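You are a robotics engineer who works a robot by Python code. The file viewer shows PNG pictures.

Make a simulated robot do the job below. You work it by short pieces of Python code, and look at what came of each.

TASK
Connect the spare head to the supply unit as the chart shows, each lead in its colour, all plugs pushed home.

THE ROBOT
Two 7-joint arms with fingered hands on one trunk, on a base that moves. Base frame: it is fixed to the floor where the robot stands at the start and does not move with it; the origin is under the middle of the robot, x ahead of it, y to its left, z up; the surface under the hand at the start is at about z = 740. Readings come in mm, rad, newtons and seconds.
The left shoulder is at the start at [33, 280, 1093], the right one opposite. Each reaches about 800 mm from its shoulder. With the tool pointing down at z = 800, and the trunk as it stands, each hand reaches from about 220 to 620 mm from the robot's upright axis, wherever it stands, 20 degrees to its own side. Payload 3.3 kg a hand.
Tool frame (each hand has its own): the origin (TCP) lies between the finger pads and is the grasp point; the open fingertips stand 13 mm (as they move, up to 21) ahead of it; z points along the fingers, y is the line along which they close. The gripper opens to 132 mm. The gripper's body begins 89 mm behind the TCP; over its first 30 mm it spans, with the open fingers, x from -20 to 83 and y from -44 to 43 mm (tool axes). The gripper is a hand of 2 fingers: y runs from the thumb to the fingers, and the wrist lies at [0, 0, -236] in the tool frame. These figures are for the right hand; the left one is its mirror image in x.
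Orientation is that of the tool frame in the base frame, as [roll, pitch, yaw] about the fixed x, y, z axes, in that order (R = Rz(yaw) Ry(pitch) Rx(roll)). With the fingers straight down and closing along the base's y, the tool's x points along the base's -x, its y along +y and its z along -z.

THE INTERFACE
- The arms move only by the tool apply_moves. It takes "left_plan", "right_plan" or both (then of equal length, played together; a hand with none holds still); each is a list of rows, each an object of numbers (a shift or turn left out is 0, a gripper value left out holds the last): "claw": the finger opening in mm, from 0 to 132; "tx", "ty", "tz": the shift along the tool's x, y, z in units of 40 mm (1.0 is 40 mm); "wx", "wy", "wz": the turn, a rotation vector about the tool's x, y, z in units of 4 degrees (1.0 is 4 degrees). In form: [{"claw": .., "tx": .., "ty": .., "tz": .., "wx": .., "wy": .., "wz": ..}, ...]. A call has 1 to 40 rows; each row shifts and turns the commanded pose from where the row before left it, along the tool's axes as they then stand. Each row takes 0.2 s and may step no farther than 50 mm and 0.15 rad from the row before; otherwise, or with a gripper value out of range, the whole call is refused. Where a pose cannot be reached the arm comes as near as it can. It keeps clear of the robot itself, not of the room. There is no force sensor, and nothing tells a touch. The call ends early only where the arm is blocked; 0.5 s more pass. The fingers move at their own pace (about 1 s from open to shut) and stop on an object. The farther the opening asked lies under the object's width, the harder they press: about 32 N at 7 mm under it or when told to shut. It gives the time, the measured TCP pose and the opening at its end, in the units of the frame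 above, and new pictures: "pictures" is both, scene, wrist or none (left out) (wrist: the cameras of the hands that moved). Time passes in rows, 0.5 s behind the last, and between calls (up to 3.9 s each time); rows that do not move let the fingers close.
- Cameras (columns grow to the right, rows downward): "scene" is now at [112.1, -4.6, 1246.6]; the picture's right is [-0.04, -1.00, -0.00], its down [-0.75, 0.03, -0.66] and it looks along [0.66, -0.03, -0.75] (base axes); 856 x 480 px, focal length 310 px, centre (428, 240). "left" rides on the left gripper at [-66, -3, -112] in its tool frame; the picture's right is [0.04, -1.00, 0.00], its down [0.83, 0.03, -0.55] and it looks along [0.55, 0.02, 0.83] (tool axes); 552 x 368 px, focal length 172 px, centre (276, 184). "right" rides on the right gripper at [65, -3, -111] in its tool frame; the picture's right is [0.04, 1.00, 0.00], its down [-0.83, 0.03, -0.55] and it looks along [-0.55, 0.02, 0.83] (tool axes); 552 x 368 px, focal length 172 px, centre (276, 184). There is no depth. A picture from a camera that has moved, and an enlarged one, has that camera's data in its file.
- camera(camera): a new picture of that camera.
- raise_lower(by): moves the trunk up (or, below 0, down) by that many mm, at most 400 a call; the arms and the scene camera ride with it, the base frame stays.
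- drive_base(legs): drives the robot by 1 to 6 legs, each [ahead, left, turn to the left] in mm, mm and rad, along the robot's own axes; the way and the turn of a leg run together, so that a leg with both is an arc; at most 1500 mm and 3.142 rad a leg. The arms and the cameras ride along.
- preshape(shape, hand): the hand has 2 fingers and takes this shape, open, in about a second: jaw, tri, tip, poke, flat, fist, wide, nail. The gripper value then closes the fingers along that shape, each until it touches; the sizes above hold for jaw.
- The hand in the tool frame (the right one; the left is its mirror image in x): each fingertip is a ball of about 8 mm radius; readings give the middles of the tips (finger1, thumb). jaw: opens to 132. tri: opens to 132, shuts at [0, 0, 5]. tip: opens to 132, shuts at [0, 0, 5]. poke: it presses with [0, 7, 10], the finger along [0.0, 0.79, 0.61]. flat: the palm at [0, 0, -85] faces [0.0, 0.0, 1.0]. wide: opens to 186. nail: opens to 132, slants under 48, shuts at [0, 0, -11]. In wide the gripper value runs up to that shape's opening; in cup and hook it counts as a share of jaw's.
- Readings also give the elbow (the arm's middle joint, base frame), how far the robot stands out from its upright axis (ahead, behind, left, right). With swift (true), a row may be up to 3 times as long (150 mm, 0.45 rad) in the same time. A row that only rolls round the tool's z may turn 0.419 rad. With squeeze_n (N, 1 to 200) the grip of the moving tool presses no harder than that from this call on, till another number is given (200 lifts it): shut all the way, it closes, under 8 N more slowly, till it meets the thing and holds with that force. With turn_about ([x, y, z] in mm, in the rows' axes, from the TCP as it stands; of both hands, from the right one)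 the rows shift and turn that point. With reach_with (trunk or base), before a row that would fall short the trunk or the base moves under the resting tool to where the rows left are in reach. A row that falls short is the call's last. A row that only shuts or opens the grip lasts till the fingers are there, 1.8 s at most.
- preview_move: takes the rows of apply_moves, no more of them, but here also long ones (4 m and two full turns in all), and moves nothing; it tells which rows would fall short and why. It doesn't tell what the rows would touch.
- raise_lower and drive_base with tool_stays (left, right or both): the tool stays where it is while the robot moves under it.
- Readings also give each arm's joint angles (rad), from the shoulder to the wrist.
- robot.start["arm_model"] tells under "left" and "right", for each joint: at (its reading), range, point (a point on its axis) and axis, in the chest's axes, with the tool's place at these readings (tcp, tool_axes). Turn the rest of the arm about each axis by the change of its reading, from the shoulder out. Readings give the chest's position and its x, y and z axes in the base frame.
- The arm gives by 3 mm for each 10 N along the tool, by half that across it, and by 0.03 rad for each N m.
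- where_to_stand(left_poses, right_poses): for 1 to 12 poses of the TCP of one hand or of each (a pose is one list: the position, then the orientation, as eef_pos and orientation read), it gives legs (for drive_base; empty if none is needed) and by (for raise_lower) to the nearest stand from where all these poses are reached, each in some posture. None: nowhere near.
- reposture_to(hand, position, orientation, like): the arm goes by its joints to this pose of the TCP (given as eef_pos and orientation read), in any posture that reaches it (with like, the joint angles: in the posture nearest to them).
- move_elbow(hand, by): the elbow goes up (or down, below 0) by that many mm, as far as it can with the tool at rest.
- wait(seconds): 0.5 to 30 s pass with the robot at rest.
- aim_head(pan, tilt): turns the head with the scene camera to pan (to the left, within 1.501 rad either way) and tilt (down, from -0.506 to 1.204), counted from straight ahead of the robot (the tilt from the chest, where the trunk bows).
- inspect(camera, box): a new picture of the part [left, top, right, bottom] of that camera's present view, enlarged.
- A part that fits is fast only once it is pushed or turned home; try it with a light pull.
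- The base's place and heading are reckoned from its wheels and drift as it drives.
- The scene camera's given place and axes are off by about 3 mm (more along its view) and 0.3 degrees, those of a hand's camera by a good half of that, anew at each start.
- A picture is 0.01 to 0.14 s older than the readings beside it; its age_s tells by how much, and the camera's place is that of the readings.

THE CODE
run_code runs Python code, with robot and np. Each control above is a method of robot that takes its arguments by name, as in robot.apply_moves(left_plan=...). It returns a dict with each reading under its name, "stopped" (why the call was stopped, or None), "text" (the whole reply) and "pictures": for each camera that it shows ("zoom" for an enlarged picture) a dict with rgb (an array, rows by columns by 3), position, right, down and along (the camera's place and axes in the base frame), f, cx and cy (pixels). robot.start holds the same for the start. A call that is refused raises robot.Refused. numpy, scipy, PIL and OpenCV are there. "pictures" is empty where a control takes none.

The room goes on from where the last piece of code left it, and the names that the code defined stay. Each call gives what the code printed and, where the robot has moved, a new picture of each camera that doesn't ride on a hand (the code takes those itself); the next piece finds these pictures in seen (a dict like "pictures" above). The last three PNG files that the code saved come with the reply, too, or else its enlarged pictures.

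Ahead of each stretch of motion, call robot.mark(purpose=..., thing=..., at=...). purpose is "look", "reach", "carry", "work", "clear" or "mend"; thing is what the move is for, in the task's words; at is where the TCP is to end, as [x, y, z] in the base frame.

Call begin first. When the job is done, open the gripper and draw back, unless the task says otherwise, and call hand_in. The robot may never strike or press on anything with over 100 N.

Request:
begin()

```text
The code runs in /workdir/runs/start0.
time_s: 0.0
left_eef_pos: [345.2, 38.4, 1186.0]
left_orientation: [-3.14, 0.0, -3.141]
left_grip_width: 132.1
left_shape: jaw
left_fingertips: [[-0.7, 74.3, 4.9], [-0.1, -75.0, 5.1]]
left_joint angles: [2.939, -0.332, -2.545, 0.983, -0.564, 1.78, -1.461]
left_elbow: [127.5, 170.4, 1347.6]
right_eef_pos: [290.1, -189.5, 1121.7]
right_orientation: [3.141, -0.001, -3.142]
right_grip_width: 131.8
right_shape: jaw
right_fingertips: [[-0.2, 74.2, 4.8], [-0.1, -73.7, 4.8]]
right_joint angles: [2.937, 0.265, -2.066, 1.716, -1.461, 1.206, 1.175]
right_elbow: [127.1, -333.0, 1366.1]
trunk travel left (down, up): [-375.0, 386.0]
robot x, y, heading: [-2.2, 0.1, -0.001]
stands out: [436.0, 280.0, 345.0, 399.0]
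chest position: [16.4, -0.3, 1093.3]
chest axes: [[0.9978, 0.0001, -0.0662], [0.0, 1.0, 0.0009], [0.0662, -0.0009, 0.9978]]
head pan, tilt: [-0.045, 0.841]
at 0 s; pictures: scene
```

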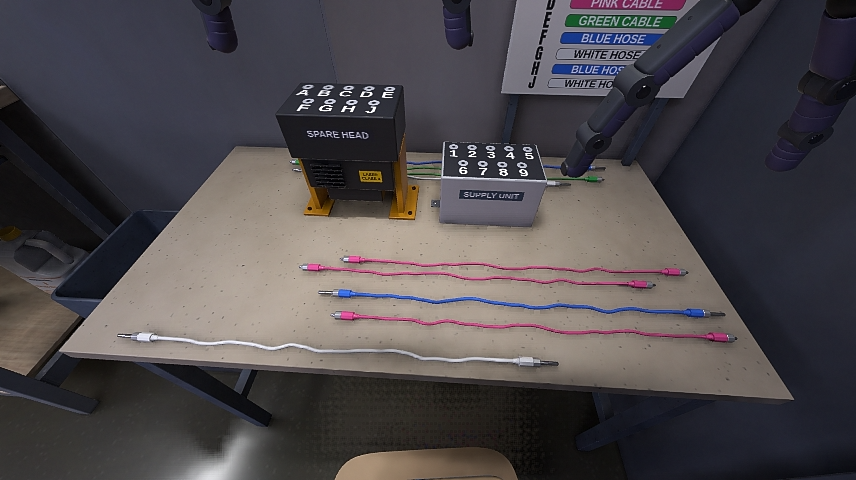

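```python
import json
print({k:(v if k not in ('pictures','text') else '...') for k,v in robot.start.items()})
from PIL import Image
def show(p,name,scale=1):
    im=Image.fromarray(p['rgb'])
    if scale!=1: im=im.resize((int(im.width*scale),int(im.height*scale)),Image.LANCZOS)
    im.save(name)
r=robot.inspect(camera='scene',box=[480,0,720,135]); show(r['pictures']['zoom'],'a.png')
r=robot.inspect(camera='scene',box=[260,70,440,230]); show(r['pictures']['zoom'],'b.png')
r=robot.inspect(camera='scene',box=[400,120,640,240]); show(r['pictures']['zoom'],'c.png')
print({k:v for k,v in r['pictures']['zoom'].items() if k!='rgb'}, r['pictures']['zoom']['rgb'].shape)
```

```text
{'stopped': None, 'text': '...', 'time_s': 0.0, 'left_eef_pos': [345.2, 38.4, 1186.0], 'left_orientation': [-3.14, 0.0, -3.141], 'left_grip_width': 132.1, 'left_shape': 'jaw', 'left_fingertips': [[-0.7, 74.3, 4.9], [-0.1, -75.0, 5.1]], 'left_joint angles': [2.939, -0.332, -2.545, 0.983, -0.564, 1.78, -1.461], 'left_elbow': [127.5, 170.4, 1347.6], 'right_eef_pos': [290.1, -189.5, 1121.7], 'right_orientation': [3.141, -0.001, -3.142], 'right_grip_width': 131.8, 'right_shape': 'jaw', 'right_fingertips': [[-0.2, 74.2, 4.8], [-0.1, -73.7, 4.8]], 'right_joint angles': [2.937, 0.265, -2.066, 1.716, -1.461, 1.206, 1.175], 'right_elbow': [127.1, -333.0, 1366.1], 'trunk travel left (down, up)': [-375.0, 386.0], 'robot x, y, heading': [-2.2, 0.1, -0.001], 'stands out': [436.0, 280.0, 345.0, 399.0], 'chest position': [16.4, -0.3, 1093.3], 'chest axes': [[0.9978, 0.0001, -0.0662], [0.0, 1.0, 0.0009], [0.0662, -0.0009, 0.9978]], 'head pan, tilt': [-0.045, 0.841], 'pictures': '...', 'arm_model': {'left': {'at': [2.93913, -0.33196, -2.54521, 0.98314, -0.56461, 1.78076, -1.46067], 'range': [[-1.15192, 2.96706], [-0.40143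, 2.56563], [-2.56563, 2.56563], [0.03491, 2.51327], [-1.46608, 1.46608], [-2.00713, 2.00713], [-3.00197, 3.00197]], 'point': [[16.9, 215.1, 0.6], [16.9, 281.2, 0.5], [33.3, 252.8, 81.5], [93.4, 171.5, 260.7], [233.9, 48.9, 333.2], [301.6, 41.3, 352.6], [305.3, 41.2, 297.7]], 'axis': [[-0.0001, -1.0, 0.0009], [-0.9801, 0.0002, 0.1983], [-0.1875, 0.3251, -0.9269], [0.6041, 0.7823, 0.1522], [0.2734, -0.024, -0.9616], [0.1097, 0.9939, 0.0064], [-0.0682, 0.0011, 0.9977]], 'slides': [False, False, False, False, False, False, False], 'tcp': [317.7, 41.0, 116.8], 'tool_axes': [[-0.9977, 0.0, -0.0682], [0.0, 1.0, -0.0011], [0.0682, -0.0011, -0.9977]]}, 'right': {'at': [2.93652, 0.26581, -2.06682, 1.71601, -1.46136, 1.20567, 1.1753], 'range': [[-1.15192, 2.96706], [-0.40143, 2.56563], [-2.56563, 2.56563], [0.03491, 2.51327], [-1.46608, 1.46608], [-2.00713, 2.00713], [-3.00197, 3.00197]], 'point': [[16.9, -213.2, 1.0], [16.9, -279.2, 1.0], [33.8, -302.1, 83.6], [87.8, -331.5, 280.0], [190.3, -161.5, 305.4], [252.8, -187.1, 284.3], [256.5, -187.2, 229.5]], 'axis': [[-0.0001, -1.0, 0.0009], [0.9796, -0.0002, -0.2009], [0.1938, -0.2618, 0.9454], [-0.8364, 0.4595, 0.2987], [0.266, -0.1363, 0.9543], [0.3849, 0.9226, 0.0245], [0.0672, -0.0016, -0.9977]], 'slides': [False, False, False, False, False, False, False], 'tcp': [268.7, -187.4, 48.5], 'tool_axes': [[-0.9977, 0.0005, -0.0672], [0.0006, 1.0, -0.0016], [0.0672, -0.0016, -0.9977]]}}}
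{'position': array([ 112.1,   -4.6, 1246.6]), 'right': array([-4.47e-02, -9.99e-01, -8.00e-04]), 'down': array([-0.7461,  0.0339, -0.6649]), 'along': array([ 0.6643, -0.0291, -0.7469]), 'f': 1105.3, 'cx': 99.9, 'cy': 454.0, 'age_s': 0.129} (480, 856, 3)
at 0 s; pictures: a.png, b.png, c.png
```

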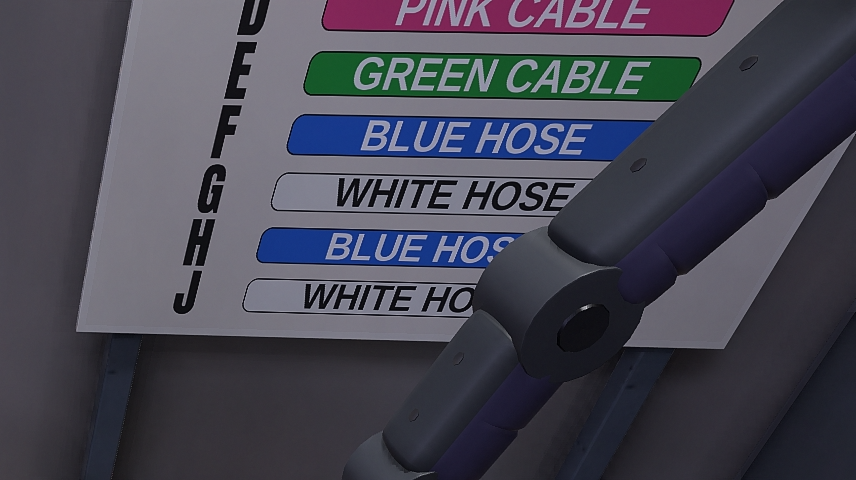

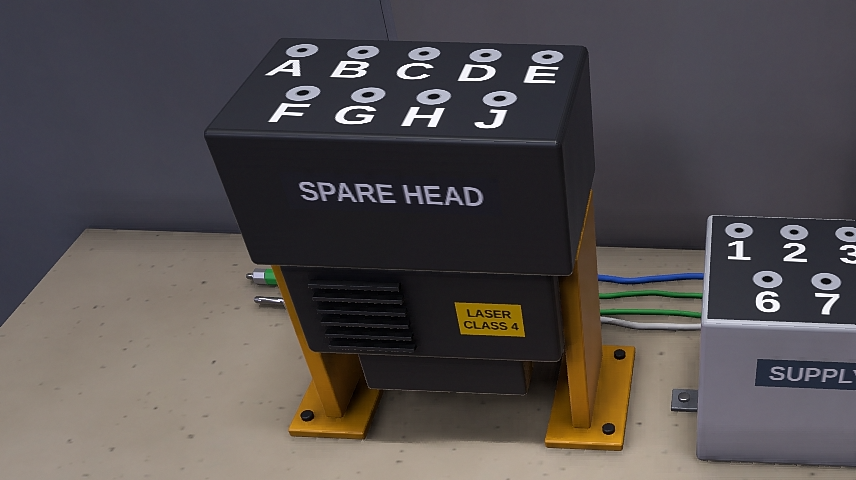

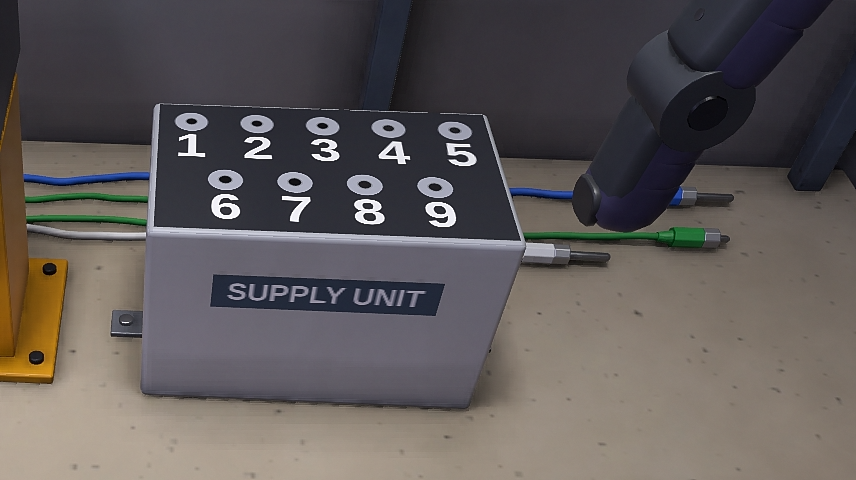

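```python
start_pic=robot.start['pictures']['scene']
robot.mark(purpose='look',thing='chart',at=[290,-190,1122])
r=robot.aim_head(pan=-0.35,tilt=0.3)
print(r['text'])
for h in ('left','right'):
    r=robot.camera(camera=h); show(r['pictures'][h],h+'.png',1.5)
```

```text
time_s: 1.4
left_eef_pos: [345.2, 38.2, 1186.0]
left_orientation: [3.141, -0.002, -3.141]
left_grip_width: 132.1
left_shape: jaw
left_fingertips: [[-0.7, 74.3, 4.9], [-0.1, -75.0, 5.1]]
left_joint angles: [2.937, -0.333, -2.546, 0.981, -0.564, 1.784, -1.459]
left_elbow: [127.5, 170.4, 1347.6]
right_eef_pos: [290.5, -189.4, 1121.5]
right_orientation: [3.14, -0.003, -3.142]
right_grip_width: 131.8
right_shape: jaw
right_fingertips: [[-0.2, 74.2, 4.8], [-0.1, -73.7, 4.8]]
right_joint angles: [2.936, 0.265, -2.068, 1.714, -1.461, 1.206, 1.175]
right_elbow: [127.1, -333.0, 1366.1]
trunk travel left (down, up): [-375.0, 386.0]
robot x, y, heading: [-2.2, 0.1, -0.001]
stands out: [436.0, 280.0, 345.0, 399.0]
chest position: [16.4, -0.3, 1093.3]
chest axes: [[0.9978, 0.0001, -0.0663], [0.0, 1.0, 0.0009], [0.0663, -0.0009, 0.9978]]
head pan, tilt: [-0.351, 0.298]
at 1 s; pictures: scene, left.png, right.png
```

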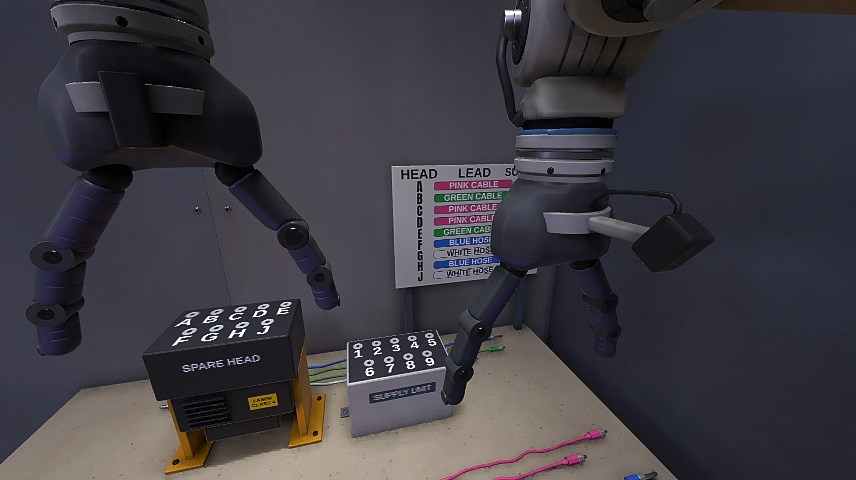

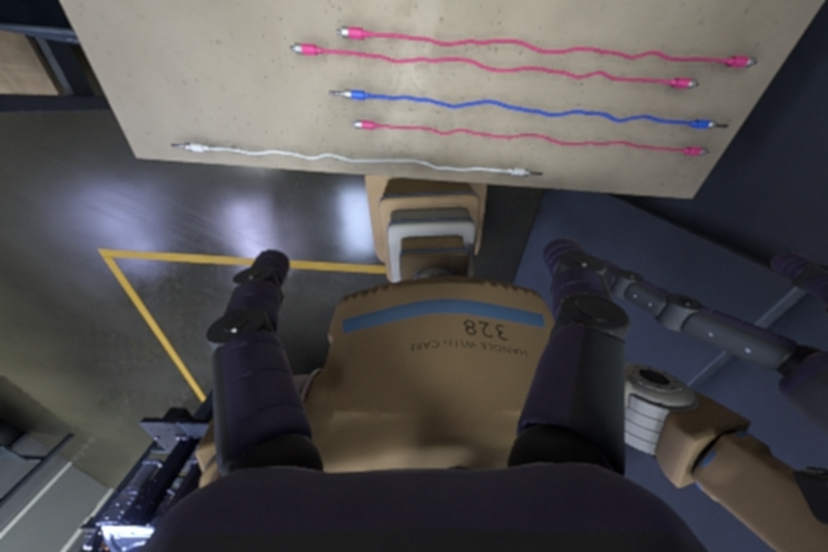

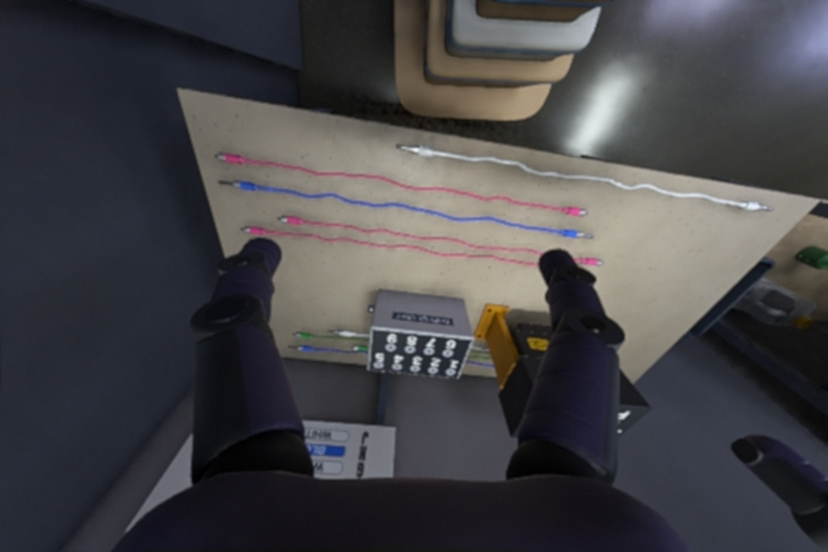

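```python
r=robot.inspect(camera='scene',box=[380,155,580,300]); show(r['pictures']['zoom'],'a.png')
r=robot.inspect(camera='scene',box=[140,285,320,385]); show(r['pictures']['zoom'],'b.png'); zhead2=r['pictures']['zoom']
r=robot.inspect(camera='scene',box=[335,315,515,415]); show(r['pictures']['zoom'],'c.png'); zsup2=r['pictures']['zoom']
def ray(p,u,v):
    d=np.array(p['along'])+np.array(p['right'])*(u-p['cx'])/p['f']+np.array(p['down'])*(v-p['cy'])/p['f']
    return np.array(p['position'],float),d/np.linalg.norm(d)
def onz(p,u,v,z):
    o,d=ray(p,u,v); return o+d*(z-o[2])/d[2]
def proj(p,X):
    d=np.array(X,float)-np.array(p['position'])
    z=d@np.array(p['along'])
    return np.array([p['cx']+p['f']*(d@np.array(p['right']))/z,p['cy']+p['f']*(d@np.array(p['down']))/z])
np.set_printoptions(precision=1,suppress=True,linewidth=150)
for n,(u,v) in dict(tFL=(63,352),tFR=(794,399),tBL=(236,147),tBR=(634,162),wL=(145,337),wR=(526,362),p3L=(345,316),p3R=(718,337),bL=(345,293),bR=(695,313),p2L=(313,267),p2R=(640,284),p1L=(353,259),p1R=(675,272),supFL=(440,222),supFR=(532,226),headFL=(304,214),headFR=(415,219),gR=(592,179),wRb=(552,183),bRb=(590,167),gL=(295,162)).items():
    print(n,onz(start_pic,u,v,745))
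```

```text
tFL [339.6 585.2 745. ]
tFR [ 217.4 -553.4  745. ]
tBL [952.2 527.1 745. ]
tBR [ 823.2 -611.4  745. ]
wL [360.  465.2 745. ]
wR [ 289.3 -169.5  745. ]
p3L [384.1 131.5 745. ]
p3R [ 316.2 -504.9  745. ]
bL [432.  137.8 745. ]
bR [ 361.8 -493.8  745. ]
p2L [496.1 210.2 745. ]
p2R [ 426.6 -426.3  745. ]
p1L [513.  132.2 745. ]
p1R [ 451.1 -509.7  745. ]
supFL [612. -54. 745.]
supFR [ 589.8 -260.5  745. ]
headFL [652.9 262.5 745. ]
headFR [624.4   2.9 745. ]
gR [ 752.9 -463.9  745. ]
wRb [ 741.1 -353.8  745. ]
bRb [ 805.6 -479.6  745. ]
gL [866.6 334.1 745. ]
at 1 s; pictures: a.png, b.png, c.png
```

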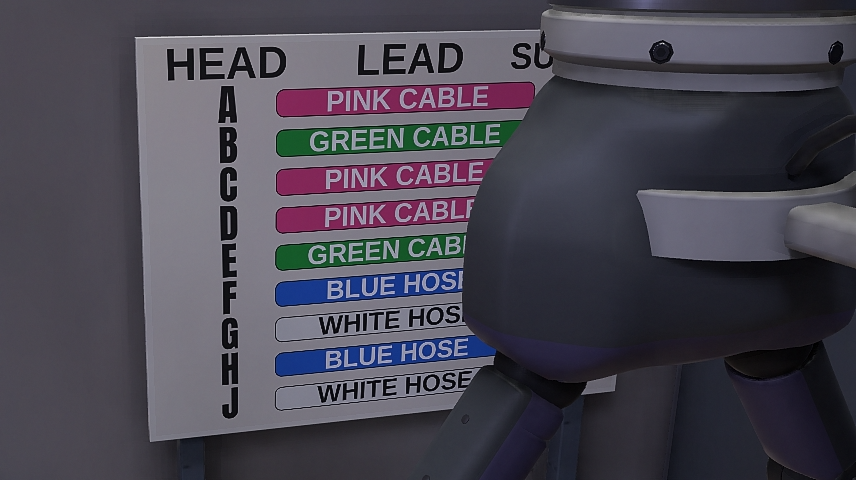

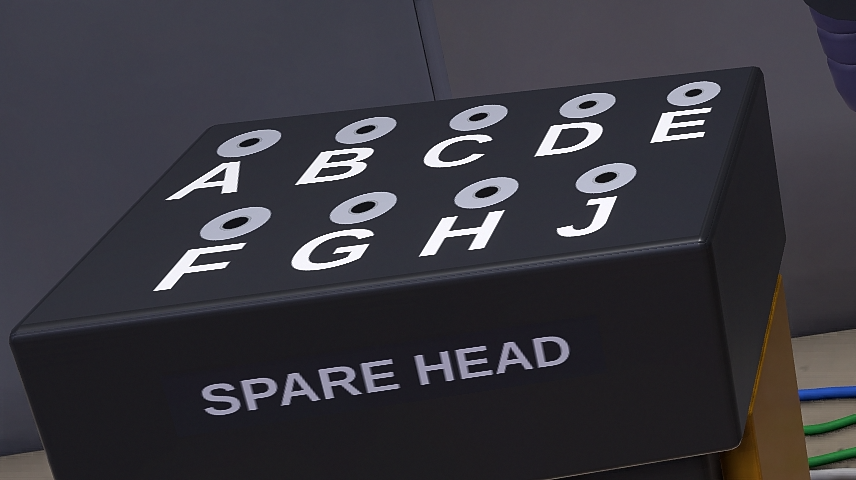

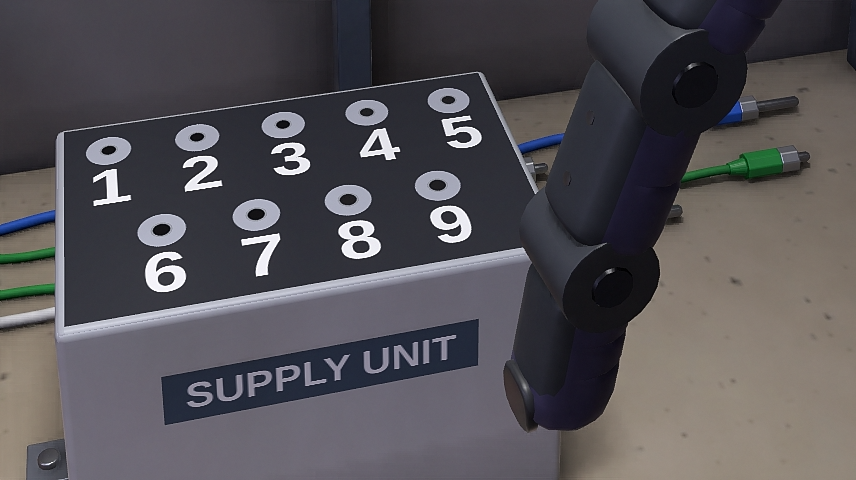

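```python
r=robot.inspect(camera='right',box=[232,190,322,260]); show(r['pictures']['zoom'],'a.png',1.5); zsupR=r['pictures']['zoom']
r=robot.inspect(camera='right',box=[175,205,265,265]); show(r['pictures']['zoom'],'b.png',1.5); zbackR=r['pictures']['zoom']
r=robot.inspect(camera='right',box=[305,190,445,300]); show(r['pictures']['zoom'],'c.png',1.5); zheadR=r['pictures']['zoom']
for z in (zsupR,zbackR,zheadR,zhead2,zsup2): print({k:v for k,v in z.items() if k!='rgb'}, z['rgb'].shape)
```

```text
{'position': array([ 227. , -191.5, 1233.1]), 'right': array([-0.,  1.,  0.]), 'down': array([0.8, 0. , 0.6]), 'along': array([ 0.6,  0. , -0.8]), 'f': 901.9, 'cx': 270.7, 'cy': -31.5, 'age_s': 0.131} (368, 552, 3)
{'position': array([ 227. , -191.5, 1233.1]), 'right': array([-0.,  1.,  0.]), 'down': array([0.8, 0. , 0.6]), 'along': array([ 0.6,  0. , -0.8]), 'f': 1052.3, 'cx': 619.5, 'cy': -128.8, 'age_s': 0.131} (368, 552, 3)
{'position': array([ 227. , -191.5, 1233.1]), 'right': array([-0.,  1.,  0.]), 'down': array([0.8, 0. , 0.6]), 'along': array([ 0.6,  0. , -0.8]), 'f': 574.0, 'cx': -55.2, 'cy': -20.1, 'age_s': 0.131} (368, 552, 3)
{'position': array([ 121.3,  -33.3, 1294.3]), 'right': array([-0.3, -0.9,  0. ]), 'down': array([-0.3,  0.1, -1. ]), 'along': array([ 0.9, -0.3, -0.3]), 'f': 1473.7, 'cx': 1369.6, 'cy': -211.8, 'age_s': 0.129} (480, 856, 3)
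{'position': array([ 121.3,  -33.3, 1294.3]), 'right': array([-0.3, -0.9,  0. ]), 'down': array([-0.3,  0.1, -1. ]), 'along': array([ 0.9, -0.3, -0.3]), 'f': 1473.7, 'cx': 442.3, 'cy': -354.4, 'age_s': 0.129} (480, 856, 3)
at 1 s; pictures: a.png, b.png, c.png
```

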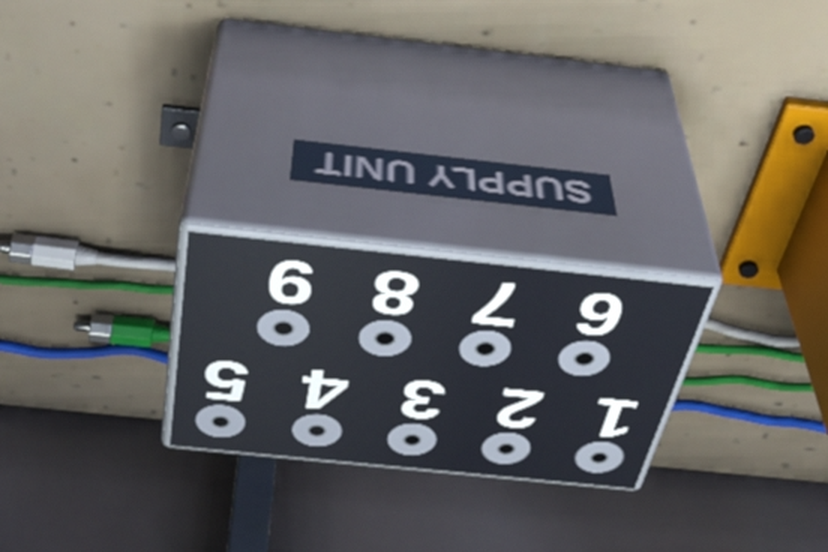

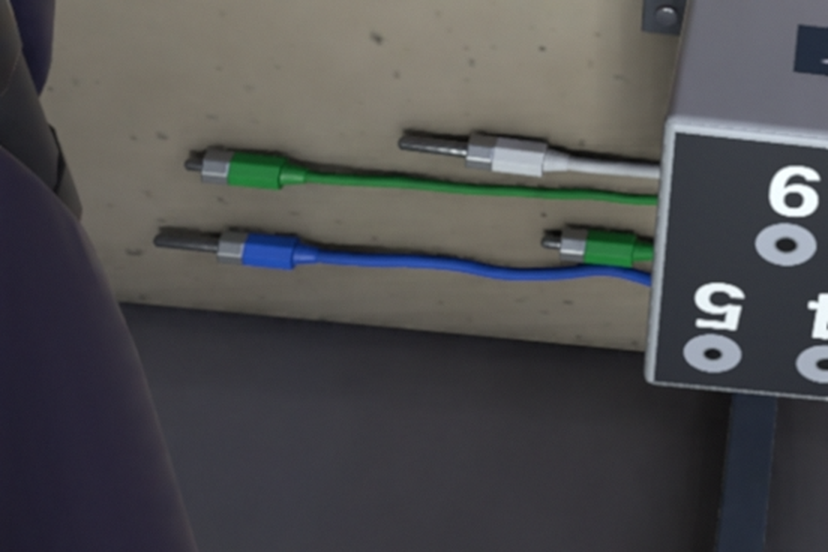

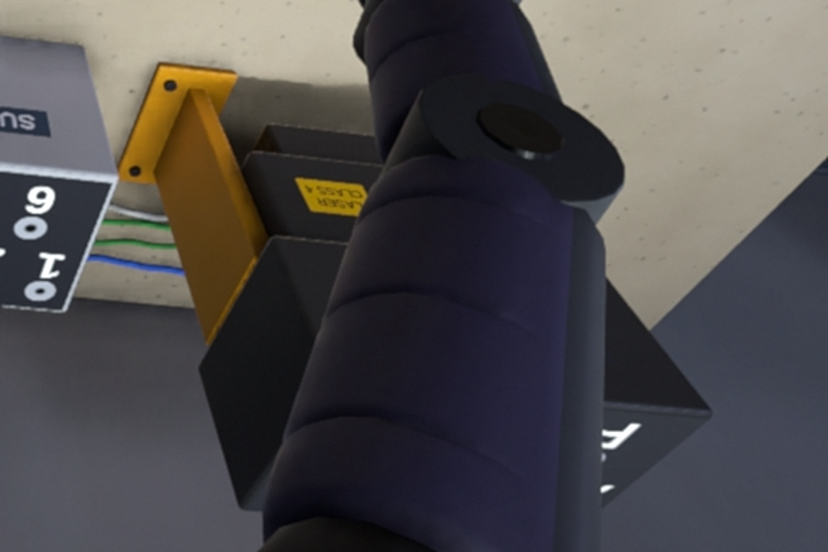

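```python
import cv2
def tri(obs):
    A=np.zeros((3,3));b=np.zeros(3)
    for p,u,v in obs:
        o,d=ray(p,u,v);M=np.eye(3)-np.outer(d,d);A+=M;b+=M@o
    X=np.linalg.solve(A,b)
    return X,[float(np.linalg.norm(np.cross(X-ray(p,u,v)[0],ray(p,u,v)[1]))) for p,u,v in obs]
def mk(p,f,cx,cy): 
    q=dict(p);q.update(f=f,cx=cx,cy=cy);return q
zs1=mk(start_pic,1105.3,99.9,454.0)
zh1=mk(start_pic,start_pic['f']*3,428+(start_pic['cx']-350)*3,240+(start_pic['cy']-150)*3)
print(start_pic['f'],start_pic['cx'],start_pic['cy'])
s1={1:(191,121),2:(257,123),3:(322,126),4:(388,128),5:(454,130),6:(225,179),7:(295,182),8:(364,184),9:(435,187)}
sR={1:(599,457),2:(506,448),3:(412,439),4:(316,430),5:(220,421),6:(584,358),7:(484,348),8:(384,338),9:(283,327)}
s2={1:(108,150),2:(197,137),3:(283,124),4:(366,112),5:(448,100),6:(161,229),7:(256,214),8:(347,199),9:(437,185)}
S0={}
for k in s1:
    X,e=tri([(zs1,*s1[k]),(zsupR,sR[k][0]/1.5,sR[k][1]/1.5),(zsup2,*s2[k])]);S0[k]=X;print(k,X,np.array(e))
h1=dict(A=(301,50),B=(363,52),C=(423,53),D=(485,55),E=(547,57),F=(302,93),G=(367,95),H=(433,97),J=(499,99))
h2=dict(A=(249,143),B=(365,130),C=(478,117),D=(586,105),E=(693,93),F=(236,222),G=(363,207),H=(486,192),J=(605,177))
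for k in h1:
    X,e=tri([(zh1,*h1[k]),(zhead2,*h2[k])]);S0[k]=X;print(k,X,np.array(e))
print('head top corner FR',tri([(zh1,557,143),(zhead2,706,242),(zheadR,199/1.5,368/1.5)]))
print('head top corner FL',tri([(zh1,205,133),(zhead2,11,340),(zheadR,711/1.5,411/1.5)]))
print('sup FL top',tri([(zs1,147,231),(zsup2,57,335),(zsupR,718/1.5,278/1.5)]))
print('sup FR top',tri([(zs1,524,243),(zsupR,182/1.5,223/1.5)]))
print('sup BR top',tri([(zs1,486,115),(zsup2,481,73),(zsupR,165/1.5,445/1.5)]))
print('sup BL top',tri([(zs1,155,105),(zsup2,58,132),(zsupR,640/1.5,488/1.5)]))
print('sup FL bot',tri([(zs1,141,393),(zsupR,667/1.5,70/1.5)]))
print('sup FR bot',tri([(zs1,468,408),(zsupR,222/1.5,19/1.5)]))
print('green tip',tri([(zs1,729,239),(zsup2,809,157),(zbackR,186/1.5,160/1.5)]))
print('blue tip',tri([(zs1,733,201),(zsup2,798,103),(zbackR,154/1.5,238/1.5)]))
print('white tip',tri([(zs1,610,259),(zbackR,399/1.5,141/1.5)]))
print('green2 tip',onz(zbackR,542/1.5,240/1.5,746))
print('base front',[onz(start_pic,425,448,z) for z in (200,300,400)])
```

```text
309.9 428.0 240.0
1 [723.  -88.6 868.5] [0.8 0.6 1.4]
2 [ 717.1 -129.1  869.6] [0.8 0.6 1.4]
3 [ 713.3 -169.3  869. ] [0.5 0.7 1.2]
4 [ 710.  -209.9  868.3] [0.7 0.7 1.3]
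5 [ 704.9 -250.   868.9] [0.7 0.7 1.4]
6 [ 659.8 -102.3  868.7] [0.7 0.6 1.3]
7 [ 655.7 -142.9  868.3] [0.6 0.7 1.3]
8 [ 652. -183.  868.] [0.8 0.6 1.3]
9 [ 645.7 -223.1  869.2] [0.6 0.6 1.3]
A [ 725.3  194.3 1002.5] [0.8 0.8]
B [ 720.6  155.3 1002.7] [0.3 0.3]
C [ 718.7  117.6 1002. ] [0.7 0.7]
D [ 713.6   78.9 1002.3] [0.3 0.3]
E [ 713.4   40.4 1000.4] [0.4 0.4]
F [671.6 183.4 999.4] [0.7 0.7]
G [666.7 144.4 999.6] [0.6 0.6]
H [662.2 105.3 999.8] [0.4 0.4]
J [660.1  66.8 998.7] [0.3 0.3]
head top corner FR (array([822.9,  49.3, 871.5]), [16.129150561517676, 10.277845692079872, 12.203415179631358])
head top corner FL (array([647.3, 238.4, 986.4]), [1.8848699939856217, 2.4620471646842748, 0.7360226723639163])
sup FL top (array([618.5, -53.8, 863.4]), [1.205425632149517, 1.1830782363106855, 0.25871723652267925])
sup FR top (array([ 593.3, -260.3,  868. ]), [0.5211330969321945, 0.5211330969322042])
sup BR top (array([ 720. , -273.6,  869.6]), [0.5565610570794944, 1.6253787669922435, 1.0819991840287044])
sup BL top (array([745.1, -68. , 867.6]), [0.3156376129961801, 0.8097169526363625, 0.5435696542422416])
sup FL bot (array([616.5, -53.7, 736.9]), [0.5613546577868838, 0.5613546577868458])
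sup FR bot (array([ 591.6, -260.1,  740.2]), [0.4874699352863054, 0.4874699352862613])
green tip (array([ 744.6, -492.8,  746.8]), [0.9532092875483222, 1.3136470689497362, 0.4519328656524624])
blue tip (array([ 800.7, -522.3,  740.6]), [0.3567498687014424, 1.2942288240747073, 1.5419338143668355])
white tip (array([ 732.1, -400.7,  743.6]), [0.7443862669061515, 0.7443862669060641])
green2 tip [ 790.9 -344.1  746. ]
base front [array([255.9,  -1.7, 200. ]), array([242.2,  -2. , 300. ]), array([228.4,  -2.2, 400. ])]
at 1 s; pictures: none, as the robot has not moved
```

```python
r=robot.inspect(camera='left',box=[210,100,360,200]); show(r['pictures']['zoom'],'a.png',1.5); ztL=r['pictures']['zoom']
r=robot.inspect(camera='right',box=[240,0,405,110]); show(r['pictures']['zoom'],'b.png',1.5); ztR=r['pictures']['zoom']
from scipy.spatial.transform import Rotation as Rot
def eul(R): return Rot.from_matrix(R).as_euler('xyz').tolist()
def Rof(o): return Rot.from_euler('xyz',o).as_matrix()
def unit(v): v=np.array(v,float); return v/np.linalg.norm(v)
CAM={'right':1,'left':-1}
def Rpick(hand,n,alpha,camnose=True):
    n=unit([n[0],n[1],0]);a=np.radians(alpha);up=np.array([0,0,1.])
    z=np.sin(a)*n-np.cos(a)*up; c=np.cos(a)*n+np.sin(a)*up
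    x=c*CAM[hand]*(1 if camnose else -1)
    return np.column_stack([x,np.cross(z,x),z])
def Rins(hand,yaw,alpha,camnose=True):
    a=np.radians(alpha);h=np.array([np.cos(np.radians(yaw)),np.sin(np.radians(yaw)),0]);n=np.array([0,0,-1.])
    z=np.sin(a)*n+np.cos(a)*h; c=np.cos(a)*n-np.sin(a)*h
    x=c*CAM[hand]*(1 if camnose else -1)
    return np.column_stack([x,np.cross(z,x),z])
nR=[-0.11,-1,0];nL=[0.11,1,0]
for nm,p in dict(blue=[805,-480,748],green=[748,-468,748],green2=[793,-320,748],white=[736,-355,748]).items():
    for al in (0,30,45):
        r=robot.where_to_stand(right_poses=[p+eul(Rpick('right',nR,al))]); print(nm,al,r['text'][:300].replace('\n',' | '))
r=robot.where_to_stand(right_poses=[[723,-89,890]+eul(Rins('right',0,45))],left_poses=[[756,204,1015]+eul(Rins('left',0,45))]); print(r['text'])
```

```text
blue 0 legs: [[150.0, -150.0, 0.0], [0.0, 0.0, 1.047]] | by: -100.0
blue 30 legs: [[150.0, -75.0, 0.0], [0.0, 0.0, 1.047]] | by: -100.0
blue 45 legs: [[150.0, -75.0, 0.0], [0.0, 0.0, 1.047]] | by: -100.0
green 0 legs: [[150.0, -75.0, 0.0], [0.0, 0.0, 0.524]] | by: -100.0
green 30 legs: [[150.0, -75.0, 0.0], [0.0, 0.0, 0.524]] | by: -100.0
green 45 legs: [[150.0, 0.0, 0.0], [0.0, 0.0, 0.524]] | by: -100.0
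green2 0 legs: [[150.0, -75.0, 0.0], [0.0, 0.0, 0.524]] | by: -100.0
green2 30 legs: [[150.0, 75.0, 0.0], [0.0, 0.0, 1.047]] | by: 0.0
green2 45 legs: [[150.0, 0.0, 0.0], [0.0, 0.0, 1.047]] | by: -100.0
white 0 legs: [[150.0, 0.0, 0.0], [0.0, 0.0, 0.524]] | by: -100.0
white 30 legs: [[150.0, 0.0, 0.0], [0.0, 0.0, 0.524]] | by: -100.0
white 45 legs: [[150.0, 0.0, 0.0], [0.0, 0.0, 0.524]] | by: -100.0
legs: [[150.0, 75.0, 0.0]]
by: 0.0
at 1 s; pictures: scene, a.png, b.png
```

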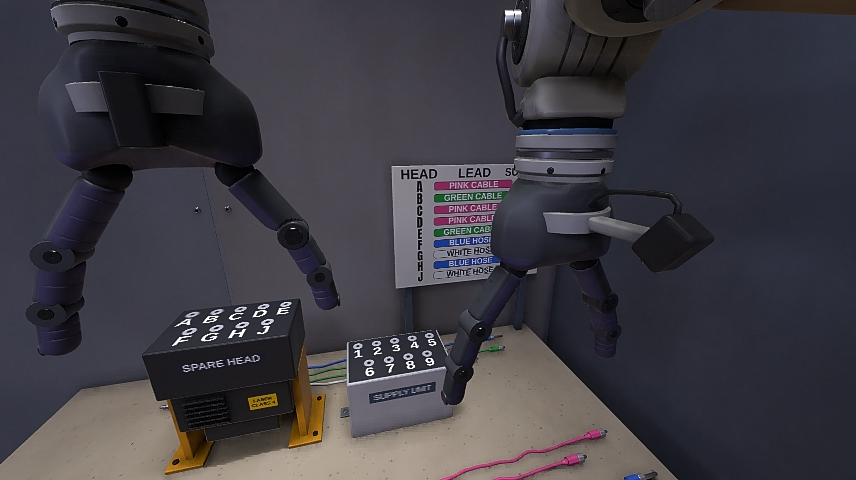

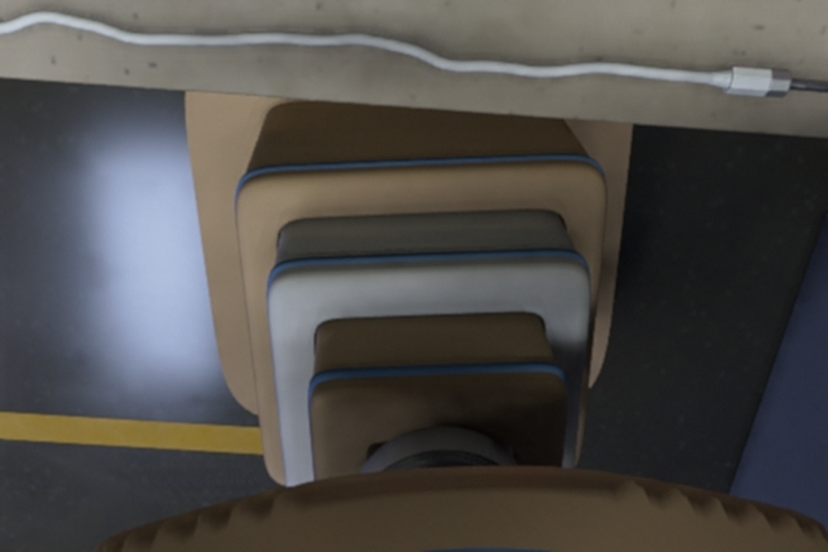

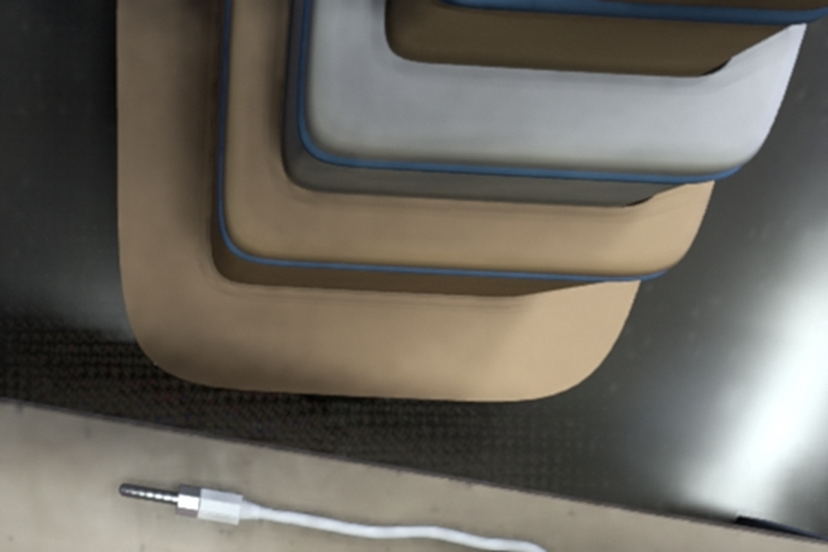

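```python
for nm,a,b in [('low L',(245,178),(665,270)),('low R',(596,162),(230,255)),('grey L',(276,268),(740,168)),('grey R',(582,255),(308,155)),('top R',(560,368),(452,3))]:
    print(nm,tri([(ztL,a[0]/1.5,a[1]/1.5),(ztR,b[0]/1.5,b[1]/1.5)]))
AM=robot.start['arm_model']
def rotv(a,t):
    a=np.asarray(a);K=np.array([[0,-a[2],a[1]],[a[2],0,-a[0]],[-a[1],a[0],0]])
    return np.eye(3)+np.sin(t)*K+(1-np.cos(t))*K@K
AMn={h:dict(at=np.array(m['at']),rng=np.array(m['range']),pt=np.array(m['point']),ax=np.array([unit(a) for a in m['axis']]),tcp=np.array(m['tcp']),T=np.array(m['tool_axes'])) for h,m in AM.items()}
def fk(h,q,chest):
    m=AMn[h];cp,cR=chest
    R=cR.copy();t=cp.copy();P=[];A=[]
    for i in range(7):
        p=R@m['pt'][i]+t;a=R@m['ax'][i];P.append(p);A.append(a)
        Ri=rotv(a,q[i]-m['at'][i]);R=Ri@R;t=Ri@(t-p)+p
    return R@m['tcp']+t,R@m['T'].T,np.array(P),np.array(A)
def chest_of(r): return np.array(r['chest position']),np.array(r['chest axes']).T
ch0=chest_of(robot.start)
for h in AMn:
    p,R,P,A=fk(h,AMn[h]['at'],ch0);print(h,p,np.round(eul(R),3).tolist());print(P)
for h in AMn:
    p,R,P,A=fk(h,np.zeros(7),(np.zeros(3),np.eye(3)));print(h,p);print(R);print(np.hstack([P,A]))
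```

```text
low L (array([163., 152., 464.]), [0.5954860241847878, 0.5954860241848344])
low R (array([ 165.4, -157.2,  461.7]), [2.512135544725231, 2.512135544725276])
grey L (array([128.6, 118.5, 594.5]), [1.4690458577719023, 1.4690458577718468])
grey R (array([ 130. , -122.8,  589.7]), [1.1086521899175024, 1.1086521899174682])
top R (array([101.5, -84. , 723.9]), [0.4269925644876827, 0.42699256448762146])
left [ 341.1   40.6 1188.8] [-3.141, 0.002, -3.142]
[[  33.3  214.8 1093. ]
 [  33.3  280.9 1092.9]
 [  55.   252.4 1172.6]
 [ 126.9  171.  1347.4]
 [ 271.8   48.3 1410.3]
 [ 340.7   40.7 1425.2]
 [ 340.7   40.7 1370.2]]
right [ 287.7 -187.7 1123.7] [-3.141, 0.001, 3.141]
[[  33.3 -213.5 1093. ]
 [  33.3 -279.5 1092.9]
 [  55.7 -302.5 1174.2]
 [ 122.5 -332.  1366.6]
 [ 226.5 -162.1 1385.3]
 [ 287.5 -187.6 1360.1]
 [ 287.5 -187.7 1305.1]]
left [  19.1  280.5 -795.8]
[[ 0.  1.  0.]
 [ 1. -0. -0.]
 [-0.  0. -1.]]
[[  16.9  215.1    0.6   -0.    -1.     0. ]
 [  16.9  281.2    0.6    1.    -0.     0. ]
 [  17.1  281.1  -86.8   -0.     0.     1. ]
 [  46.   281.  -290.5   -0.    -1.     0. ]
 [  18.2  280.8 -488.7    1.    -0.     0. ]
 [  18.4  280.7 -559.5   -0.    -1.     0. ]
 [  18.6  280.7 -614.5   -0.     0.     1. ]]
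right [  19.1 -279.8 -795.3]
[[ 0.  1.  0.]
 [ 1. -0. -0.]
 [-0.  0. -1.]]
[[  16.9 -213.2    1.    -0.    -1.     0. ]
 [  16.9 -279.2    1.1   -1.     0.    -0. ]
 [  17.2 -279.3  -86.2    0.    -0.    -1. ]
 [  46.  -279.5 -290.    -0.    -1.     0. ]
 [  18.2 -279.6 -488.2   -1.     0.    -0. ]
 [  18.4 -279.6 -559.    -0.    -1.     0. ]
 [  18.6 -279.6 -613.9    0.    -0.    -1. ]]
at 1 s; pictures: none, as the robot has not moved
```

```python
from scipy.optimize import least_squares
def chest_at(bx,by,hd,dz):
    Rz=rotv([0,0,1.],np.radians(hd))
    return np.array([bx,by,0])+Rz@np.array([18.6,-0.3,1093.3+dz]),Rz@ch0[1]
def ik(h,p,R,chest,q0,iters=60,center=0.05):
    m=AMn[h];lo,hi=m['rng'][:,0]+0.03,m['rng'][:,1]-0.03;q=np.clip(np.array(q0,float),lo,hi);mid=(lo+hi)/2;half=(hi-lo)/2
    for it in range(iters):
        pp,RR,P,A=fk(h,q,chest)
        e=np.r_[(p-pp)/300,Rot.from_matrix(R@RR.T).as_rotvec()]
        J=np.vstack([np.cross(A,pp-P).T/300,A.T])
        free=np.ones(7,bool)
        for k in range(3):
            Jf=J*free;Ji=Jf.T@np.linalg.inv(Jf@Jf.T+1e-3*np.eye(6))
            g=-((q-mid)/half)**5/half*free
            dq=Ji@e+(np.eye(7)-Ji@Jf)@g*(center*6 if it<iters-12 else 0)
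            bad=((q+dq>hi)&(q>=hi-1e-6))|((q+dq<lo)&(q<=lo+1e-6))
            if not (bad&free).any():break
            free&=~bad
        s=np.abs(dq).max()
        if s>0.4:dq*=0.4/s
        q=np.clip(q+dq,lo,hi)
    pp,RR,P,A=fk(h,q,chest)
    err=np.linalg.norm(p-pp)+300*Rot.from_matrix(R@RR.T).magnitude()
    marg=np.minimum(q-m['rng'][:,0],m['rng'][:,1]-q).min()
    return q,err,marg,P
seeds=[[0.3,0.5,0,1.5,0,0,0],[0.8,0.9,-0.8,1.5,0,-0.5,0],[1.5,1.0,-1.3,1.5,0,0,0],[0.3,0.5,0.8,1.5,0,0,0],[2.5,0.5,-2,1.5,-1,1,0]]
def best(h,p,R,chest):
    out=[ik(h,np.array(p,float),R,chest,s) for s in seeds]
    out.sort(key=lambda o:(o[1]>2, -o[2] if o[1]<=2 else o[1]))
    return out[0]
def fmt(o): return f"err {o[1]:.0f} m {o[2]:.2f} q {np.round(o[0],2).tolist()} elb {o[3][3].round().tolist()}"
import time;t=time.time()
front=dict(p1=([513,132],[451,-510]),p2=([496,210],[427,-426]),bl=([432,138],[362,-494]),p3=([384,131],[316,-505]),wh=([360,465],[289,-170]))
for al in (45,58):
  for dz in (0,100):
    ch=chest_at(110,-80,-6,dz);print('alpha',al,'dz',dz)
    for k in ('p1','p3'):
        L,Rr=front[k]
        print(k,'L',fmt(best('left',L+[748],Rpick('left',nL,al),ch)));print(k,'R',fmt(best('right',Rr+[748],Rpick('right',nR,al),ch)))
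    for k,p in dict(A=[756,204,1012],J=[679,69,1012]).items(): print(k,fmt(best('left',p,Rins('left',-6,al),ch)))
    for k,p in {1:[723,-89,890],9:[646,-223,890]}.items(): print(k,fmt(best('right',p,Rins('right',-6,al),ch)))
print(time.time()-t)
print('feet',onz(start_pic,268,424,0),onz(start_pic,578,447,0),onz(start_pic,240,418,40), onz(start_pic,700,440,0))
```

```text
alpha 45 dz 0
p1 L err 0 m 0.03 q [1.78, -0.36, -2.54, 1.37, -1.41, 0.39, -0.05] elb [428.0, 50.0, 1110.0]
p1 R err 0 m 0.03 q [1.81, 0.08, -2.54, 1.63, -1.4, 0.06, -0.12] elb [405.0, -399.0, 1121.0]
p3 L err 2 m 0.03 q [1.79, -0.37, -2.3, 1.91, -1.44, 0.34, 0.53] elb [424.0, 43.0, 1115.0]
p3 R err 0 m 0.03 q [1.8, 0.08, -2.54, 2.27, -1.41, -0.06, 0.51] elb [405.0, -401.0, 1117.0]
A err 0 m 0.36 q [2.15, 0.78, -1.84, 1.51, -1.11, -0.16, 0.72] elb [394.0, 358.0, 1199.0]
J err 0 m 0.32 q [2.35, 0.45, -2.0, 1.85, -1.15, -0.18, 1.38] elb [398.0, 277.0, 1264.0]
1 err 0 m 0.04 q [1.3, -0.36, -0.86, 0.81, -0.56, -1.33, -0.12] elb [384.0, -266.0, 1024.0]
9 err 0 m 0.31 q [2.04, 0.04, -2.01, 1.67, -1.15, -0.43, 1.63] elb [389.0, -376.0, 1196.0]
alpha 45 dz 100
p1 L err 27 m 0.03 q [0.78, -0.37, -1.27, 0.24, 1.44, -1.77, 2.64] elb [337.0, 47.0, 1001.0]
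p1 R err 0 m 0.07 q [1.47, 0.05, -2.5, 1.24, -1.39, -0.1, -0.25] elb [399.0, -390.0, 1123.0]
p3 L err 13 m 0.03 q [1.45, -0.37, -2.47, 1.58, -1.44, 0.13, 0.4] elb [417.0, 48.0, 1122.0]
p3 R err 8 m 0.03 q [1.46, 0.12, -2.54, 1.87, -1.44, -0.25, 0.34] elb [395.0, -411.0, 1119.0]
A err 0 m 0.48 q [1.82, 0.86, -1.69, 1.59, -0.98, -0.39, 0.64] elb [403.0, 374.0, 1229.0]
J err 0 m 0.35 q [2.08, 0.47, -1.99, 1.91, -1.11, -0.48, 1.39] elb [434.0, 279.0, 1298.0]
1 err 0 m 0.04 q [1.16, -0.36, -1.09, 0.68, -0.28, -1.13, -0.2] elb [369.0, -261.0, 1085.0]
9 err 0 m 0.52 q [0.79, 0.13, -0.81, 1.63, -0.63, -1.48, -0.13] elb [322.0, -401.0, 989.0]
alpha 58 dz 0
p1 L err 72 m 0.03 q [1.81, -0.37, -2.54, 1.51, -1.44, 0.36, 0.05] elb [426.0, 48.0, 1116.0]
p1 R err 61 m 0.03 q [1.79, 0.04, -2.54, 1.64, -1.44, 0.05, -0.07] elb [407.0, -387.0, 1115.0]
p3 L err 74 m 0.03 q [1.78, -0.37, -2.39, 1.89, -1.44, 0.39, 0.48] elb [425.0, 45.0, 1111.0]
p3 R err 46 m 0.03 q [1.76, -0.12, -2.54, 2.19, -1.44, 0.15, 0.59] elb [408.0, -341.0, 1107.0]
A err 0 m 0.30 q [2.24, 0.54, -2.06, 1.13, -1.17, 0.23, 0.63] elb [410.0, 299.0, 1233.0]
J err 0 m 0.32 q [2.38, 0.35, -2.06, 1.57, -1.15, 0.18, 1.21] elb [398.0, 250.0, 1275.0]
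1 err 101 m 0.03 q [1.5, -0.37, -0.54, 0.41, -0.9, -1.31, 0.03] elb [394.0, -271.0, 1081.0]
9 err 0 m 0.34 q [2.06, 0.03, -2.0, 1.45, -1.13, -0.08, 1.44] elb [387.0, -372.0, 1203.0]
alpha 58 dz 100
p1 L err 0 m 0.03 q [0.75, -0.34, -1.61, 0.27, 1.22, -1.98, 2.92] elb [327.0, 56.0, 986.0]
p1 R err 26 m 0.03 q [1.02, -0.25, 1.29, 0.06, 1.44, 0.84, 2.08] elb [361.0, -341.0, 1034.0]
p3 L err 85 m 0.03 q [1.45, -0.37, -2.54, 1.57, -1.44, 0.2, 0.38] elb [418.0, 49.0, 1123.0]
p3 R err 62 m 0.03 q [-0.09, -0.37, -0.03, 1.66, 1.44, -0.18, 1.65] elb [113.0, -254.0, 921.0]
A err 0 m 0.37 q [1.98, 0.66, -1.89, 1.28, -1.09, -0.04, 0.64] elb [425.0, 327.0, 1269.0]
J err 0 m 0.35 q [2.13, 0.41, -2.01, 1.68, -1.11, -0.11, 1.26] elb [433.0, 262.0, 1314.0]
1 err 49 m 0.03 q [1.08, -0.37, -0.66, 0.76, -0.21, -1.35, -0.59] elb [364.0, -265.0, 1071.0]
9 err 0 m 0.34 q [1.74, 0.05, -1.91, 1.37, -1.13, -0.37, 1.31] elb [407.0, -380.0, 1214.0]
5.034085750579834
feet [379. 549.   0.] [ 263.1 -517.3    0. ] [393.2 633.2  40. ] [ 264.2 -941.2    0. ]
at 1 s; pictures: none, as the robot has not moved
```

```python
def brot(a,t):
    K=np.zeros(a.shape[:-1]+(3,3));K[...,0,1]=-a[...,2];K[...,0,2]=a[...,1];K[...,1,0]=a[...,2];K[...,1,2]=-a[...,0];K[...,2,0]=-a[...,1];K[...,2,1]=a[...,0]
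    return np.eye(3)+np.sin(t)[...,None,None]*K+(1-np.cos(t))[...,None,None]*(K@K)
def bfk(h,Q):
    m=AMn[h];N=len(Q);R=np.tile(np.eye(3),(N,1,1));t=np.zeros((N,3));P=np.zeros((N,7,3));A=np.zeros((N,7,3))
    for i in range(7):
        p=R@m['pt'][i]+t;a=R@m['ax'][i];P[:,i]=p;A[:,i]=a
        Ri=brot(a,Q[:,i]-m['at'][i]);R=Ri@R;t=np.einsum('nij,nj->ni',Ri,t-p)+p
    return R@m['tcp']+t,R@m['T'].T,P,A
rng=np.random.default_rng(0)
def bik(h,p,R,chest,N=60,iters=40,Q0=None):
    m=AMn[h];cp,cR=chest;p=cR.T@(np.array(p,float)-cp);R=cR.T@R
    lo,hi=m['rng'][:,0],m['rng'][:,1]
    Q=lo+(hi-lo)*(0.1+0.8*rng.random((N,7))) if Q0 is None else np.array(Q0,float)
    for it in range(iters):
        pp,RR,P,A=bfk(h,Q)
        e=np.c_[(p-pp)/300,Rot.from_matrix(R@RR.transpose(0,2,1)).as_rotvec()]
        J=np.concatenate([np.cross(A,pp[:,None]-P)/300,A],2).transpose(0,2,1)
        Ji=J.transpose(0,2,1)@np.linalg.inv(J@J.transpose(0,2,1)+(1e-2 if it<iters-10 else 1e-4)*np.eye(6))
        dq=np.einsum('nij,nj->ni',Ji,e)
        if it<iters-8:
            g=np.exp(-(Q-lo)/0.2)-np.exp(-(hi-Q)/0.2);g=g/np.maximum(np.abs(g).max(1,keepdims=True),0.05)*0.15
            dq+=g-np.einsum('nij,nj->ni',Ji@J,g)
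        s=np.maximum(np.abs(dq).max(1,keepdims=True)/0.5,1);Q=np.clip(Q+dq/s,lo,hi)
    pp,RR,P,A=bfk(h,Q)
    err=np.linalg.norm(p-pp,axis=1)+300*Rot.from_matrix(R@RR.transpose(0,2,1)).magnitude()
    M=np.minimum(Q-lo,hi-Q);M[:,3]=np.minimum(M[:,3],(Q[:,3]-0.3)) ;marg=M.min(1)
    return Q,err,marg,P@cR.T+cp
def bbest(h,p,R,chest,**k):
    Q,err,marg,P=bik(h,p,R,chest,**k);sc=np.where(err<2,marg,-1-err/1000);i=sc.argmax()
    return Q[i],err[i],marg[i],P[i]
t=time.time()
for al in (45,55):
  for bx in (0,110):
    for dz in (-100,0,100,200):
        ch=chest_at(bx,-170,-6,dz);row=[]
        for k in ('p1','p3'):
            o=bbest('right',front[k][1]+[748],Rpick('right',nR,al),ch);row.append(f"{k} {fmt(o)}" if o[1]<2 else k+' --')
        print(al,bx,dz,' | '.join(row))
print(time.time()-t)
```

```text
45 0 -100 p1 -- | p3 err 0 m 0.12 q [2.18, -0.18, -2.44, 1.88, -1.34, 0.47, 0.09] elb [266.0, -408.0, 1120.0]
45 0 0 p1 err 2 m -0.02 q [1.09, -0.23, -1.35, 0.28, 1.42, -2.01, 2.39] elb [255.0, -384.0, 954.0] | p3 err 0 m 0.07 q [1.82, -0.19, -2.49, 1.67, -1.4, 0.25, 0.11] elb [294.0, -409.0, 1123.0]
45 0 100 p1 err 0 m 0.28 q [0.93, -0.05, -0.89, 0.58, -0.25, -1.72, -2.33] elb [240.0, -439.0, 1018.0] | p3 err 0 m 0.00 q [1.44, -0.19, -2.49, 1.25, -1.46, 0.04, -0.05] elb [285.0, -408.0, 1117.0]
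45 0 200 p1 -- | p3 err 0 m 0.28 q [0.63, 0.05, -0.89, 0.76, -1.03, -1.72, -1.42] elb [179.0, -462.0, 1057.0]
45 110 -100 p1 err 0 m 0.09 q [2.14, -0.18, -2.48, 1.75, -1.37, 0.46, -0.04] elb [380.0, -409.0, 1111.0] | p3 err 0 m 0.12 q [2.23, -0.17, -2.26, 2.39, -1.23, 0.44, 0.62] elb [367.0, -406.0, 1136.0]
45 110 0 p1 err 0 m 0.05 q [1.8, -0.19, -2.5, 1.53, -1.42, 0.26, -0.02] elb [405.0, -411.0, 1117.0] | p3 err 0 m 0.14 q [1.82, -0.22, -2.42, 2.16, -1.33, 0.19, 0.64] elb [402.0, -399.0, 1124.0]
45 110 100 p1 err 1 m 0.00 q [1.42, -0.2, -2.49, 1.08, -1.47, 0.05, -0.19] elb [393.0, -405.0, 1111.0] | p3 err 0 m 0.04 q [1.44, -0.2, -2.52, 1.78, -1.43, -0.02, 0.48] elb [395.0, -407.0, 1117.0]
45 110 200 p1 err 0 m 0.37 q [0.7, 0.04, -0.96, 0.68, -0.82, -1.64, -1.62] elb [302.0, -458.0, 1067.0] | p3 err 0 m 0.05 q [0.31, 0.36, -1.21, 1.49, 0.05, -1.96, -2.11] elb [186.0, -538.0, 1022.0]
55 0 -100 p1 -- | p3 err 0 m 0.03 q [2.08, -0.35, -2.52, 1.75, -1.44, 0.53, 0.05] elb [269.0, -363.0, 1087.0]
55 0 0 p1 err 0 m -0.04 q [1.05, -0.27, -1.38, 0.26, 1.1, -1.92, 2.73] elb [247.0, -373.0, 947.0] | p3 --
55 0 100 p1 -- | p3 --
55 0 200 p1 -- | p3 err 0 m 0.28 q [0.65, -0.05, -1.12, 0.59, -0.51, -1.73, -1.76] elb [181.0, -431.0, 1059.0]
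55 110 -100 p1 -- | p3 err 0 m 0.07 q [2.12, -0.33, -2.31, 2.27, -1.33, 0.54, 0.61] elb [372.0, -363.0, 1103.0]
55 110 0 p1 -- | p3 err 0 m 0.04 q [1.71, -0.36, -2.49, 1.99, -1.43, 0.31, 0.59] elb [394.0, -361.0, 1092.0]
55 110 100 p1 -- | p3 --
55 110 200 p1 err 0 m 0.14 q [0.68, -0.11, -1.2, 0.44, 0.01, -1.63, -2.24] elb [295.0, -411.0, 1065.0] | p3 --
1.5458524227142334
at 1 s; pictures: none, as the robot has not moved
```

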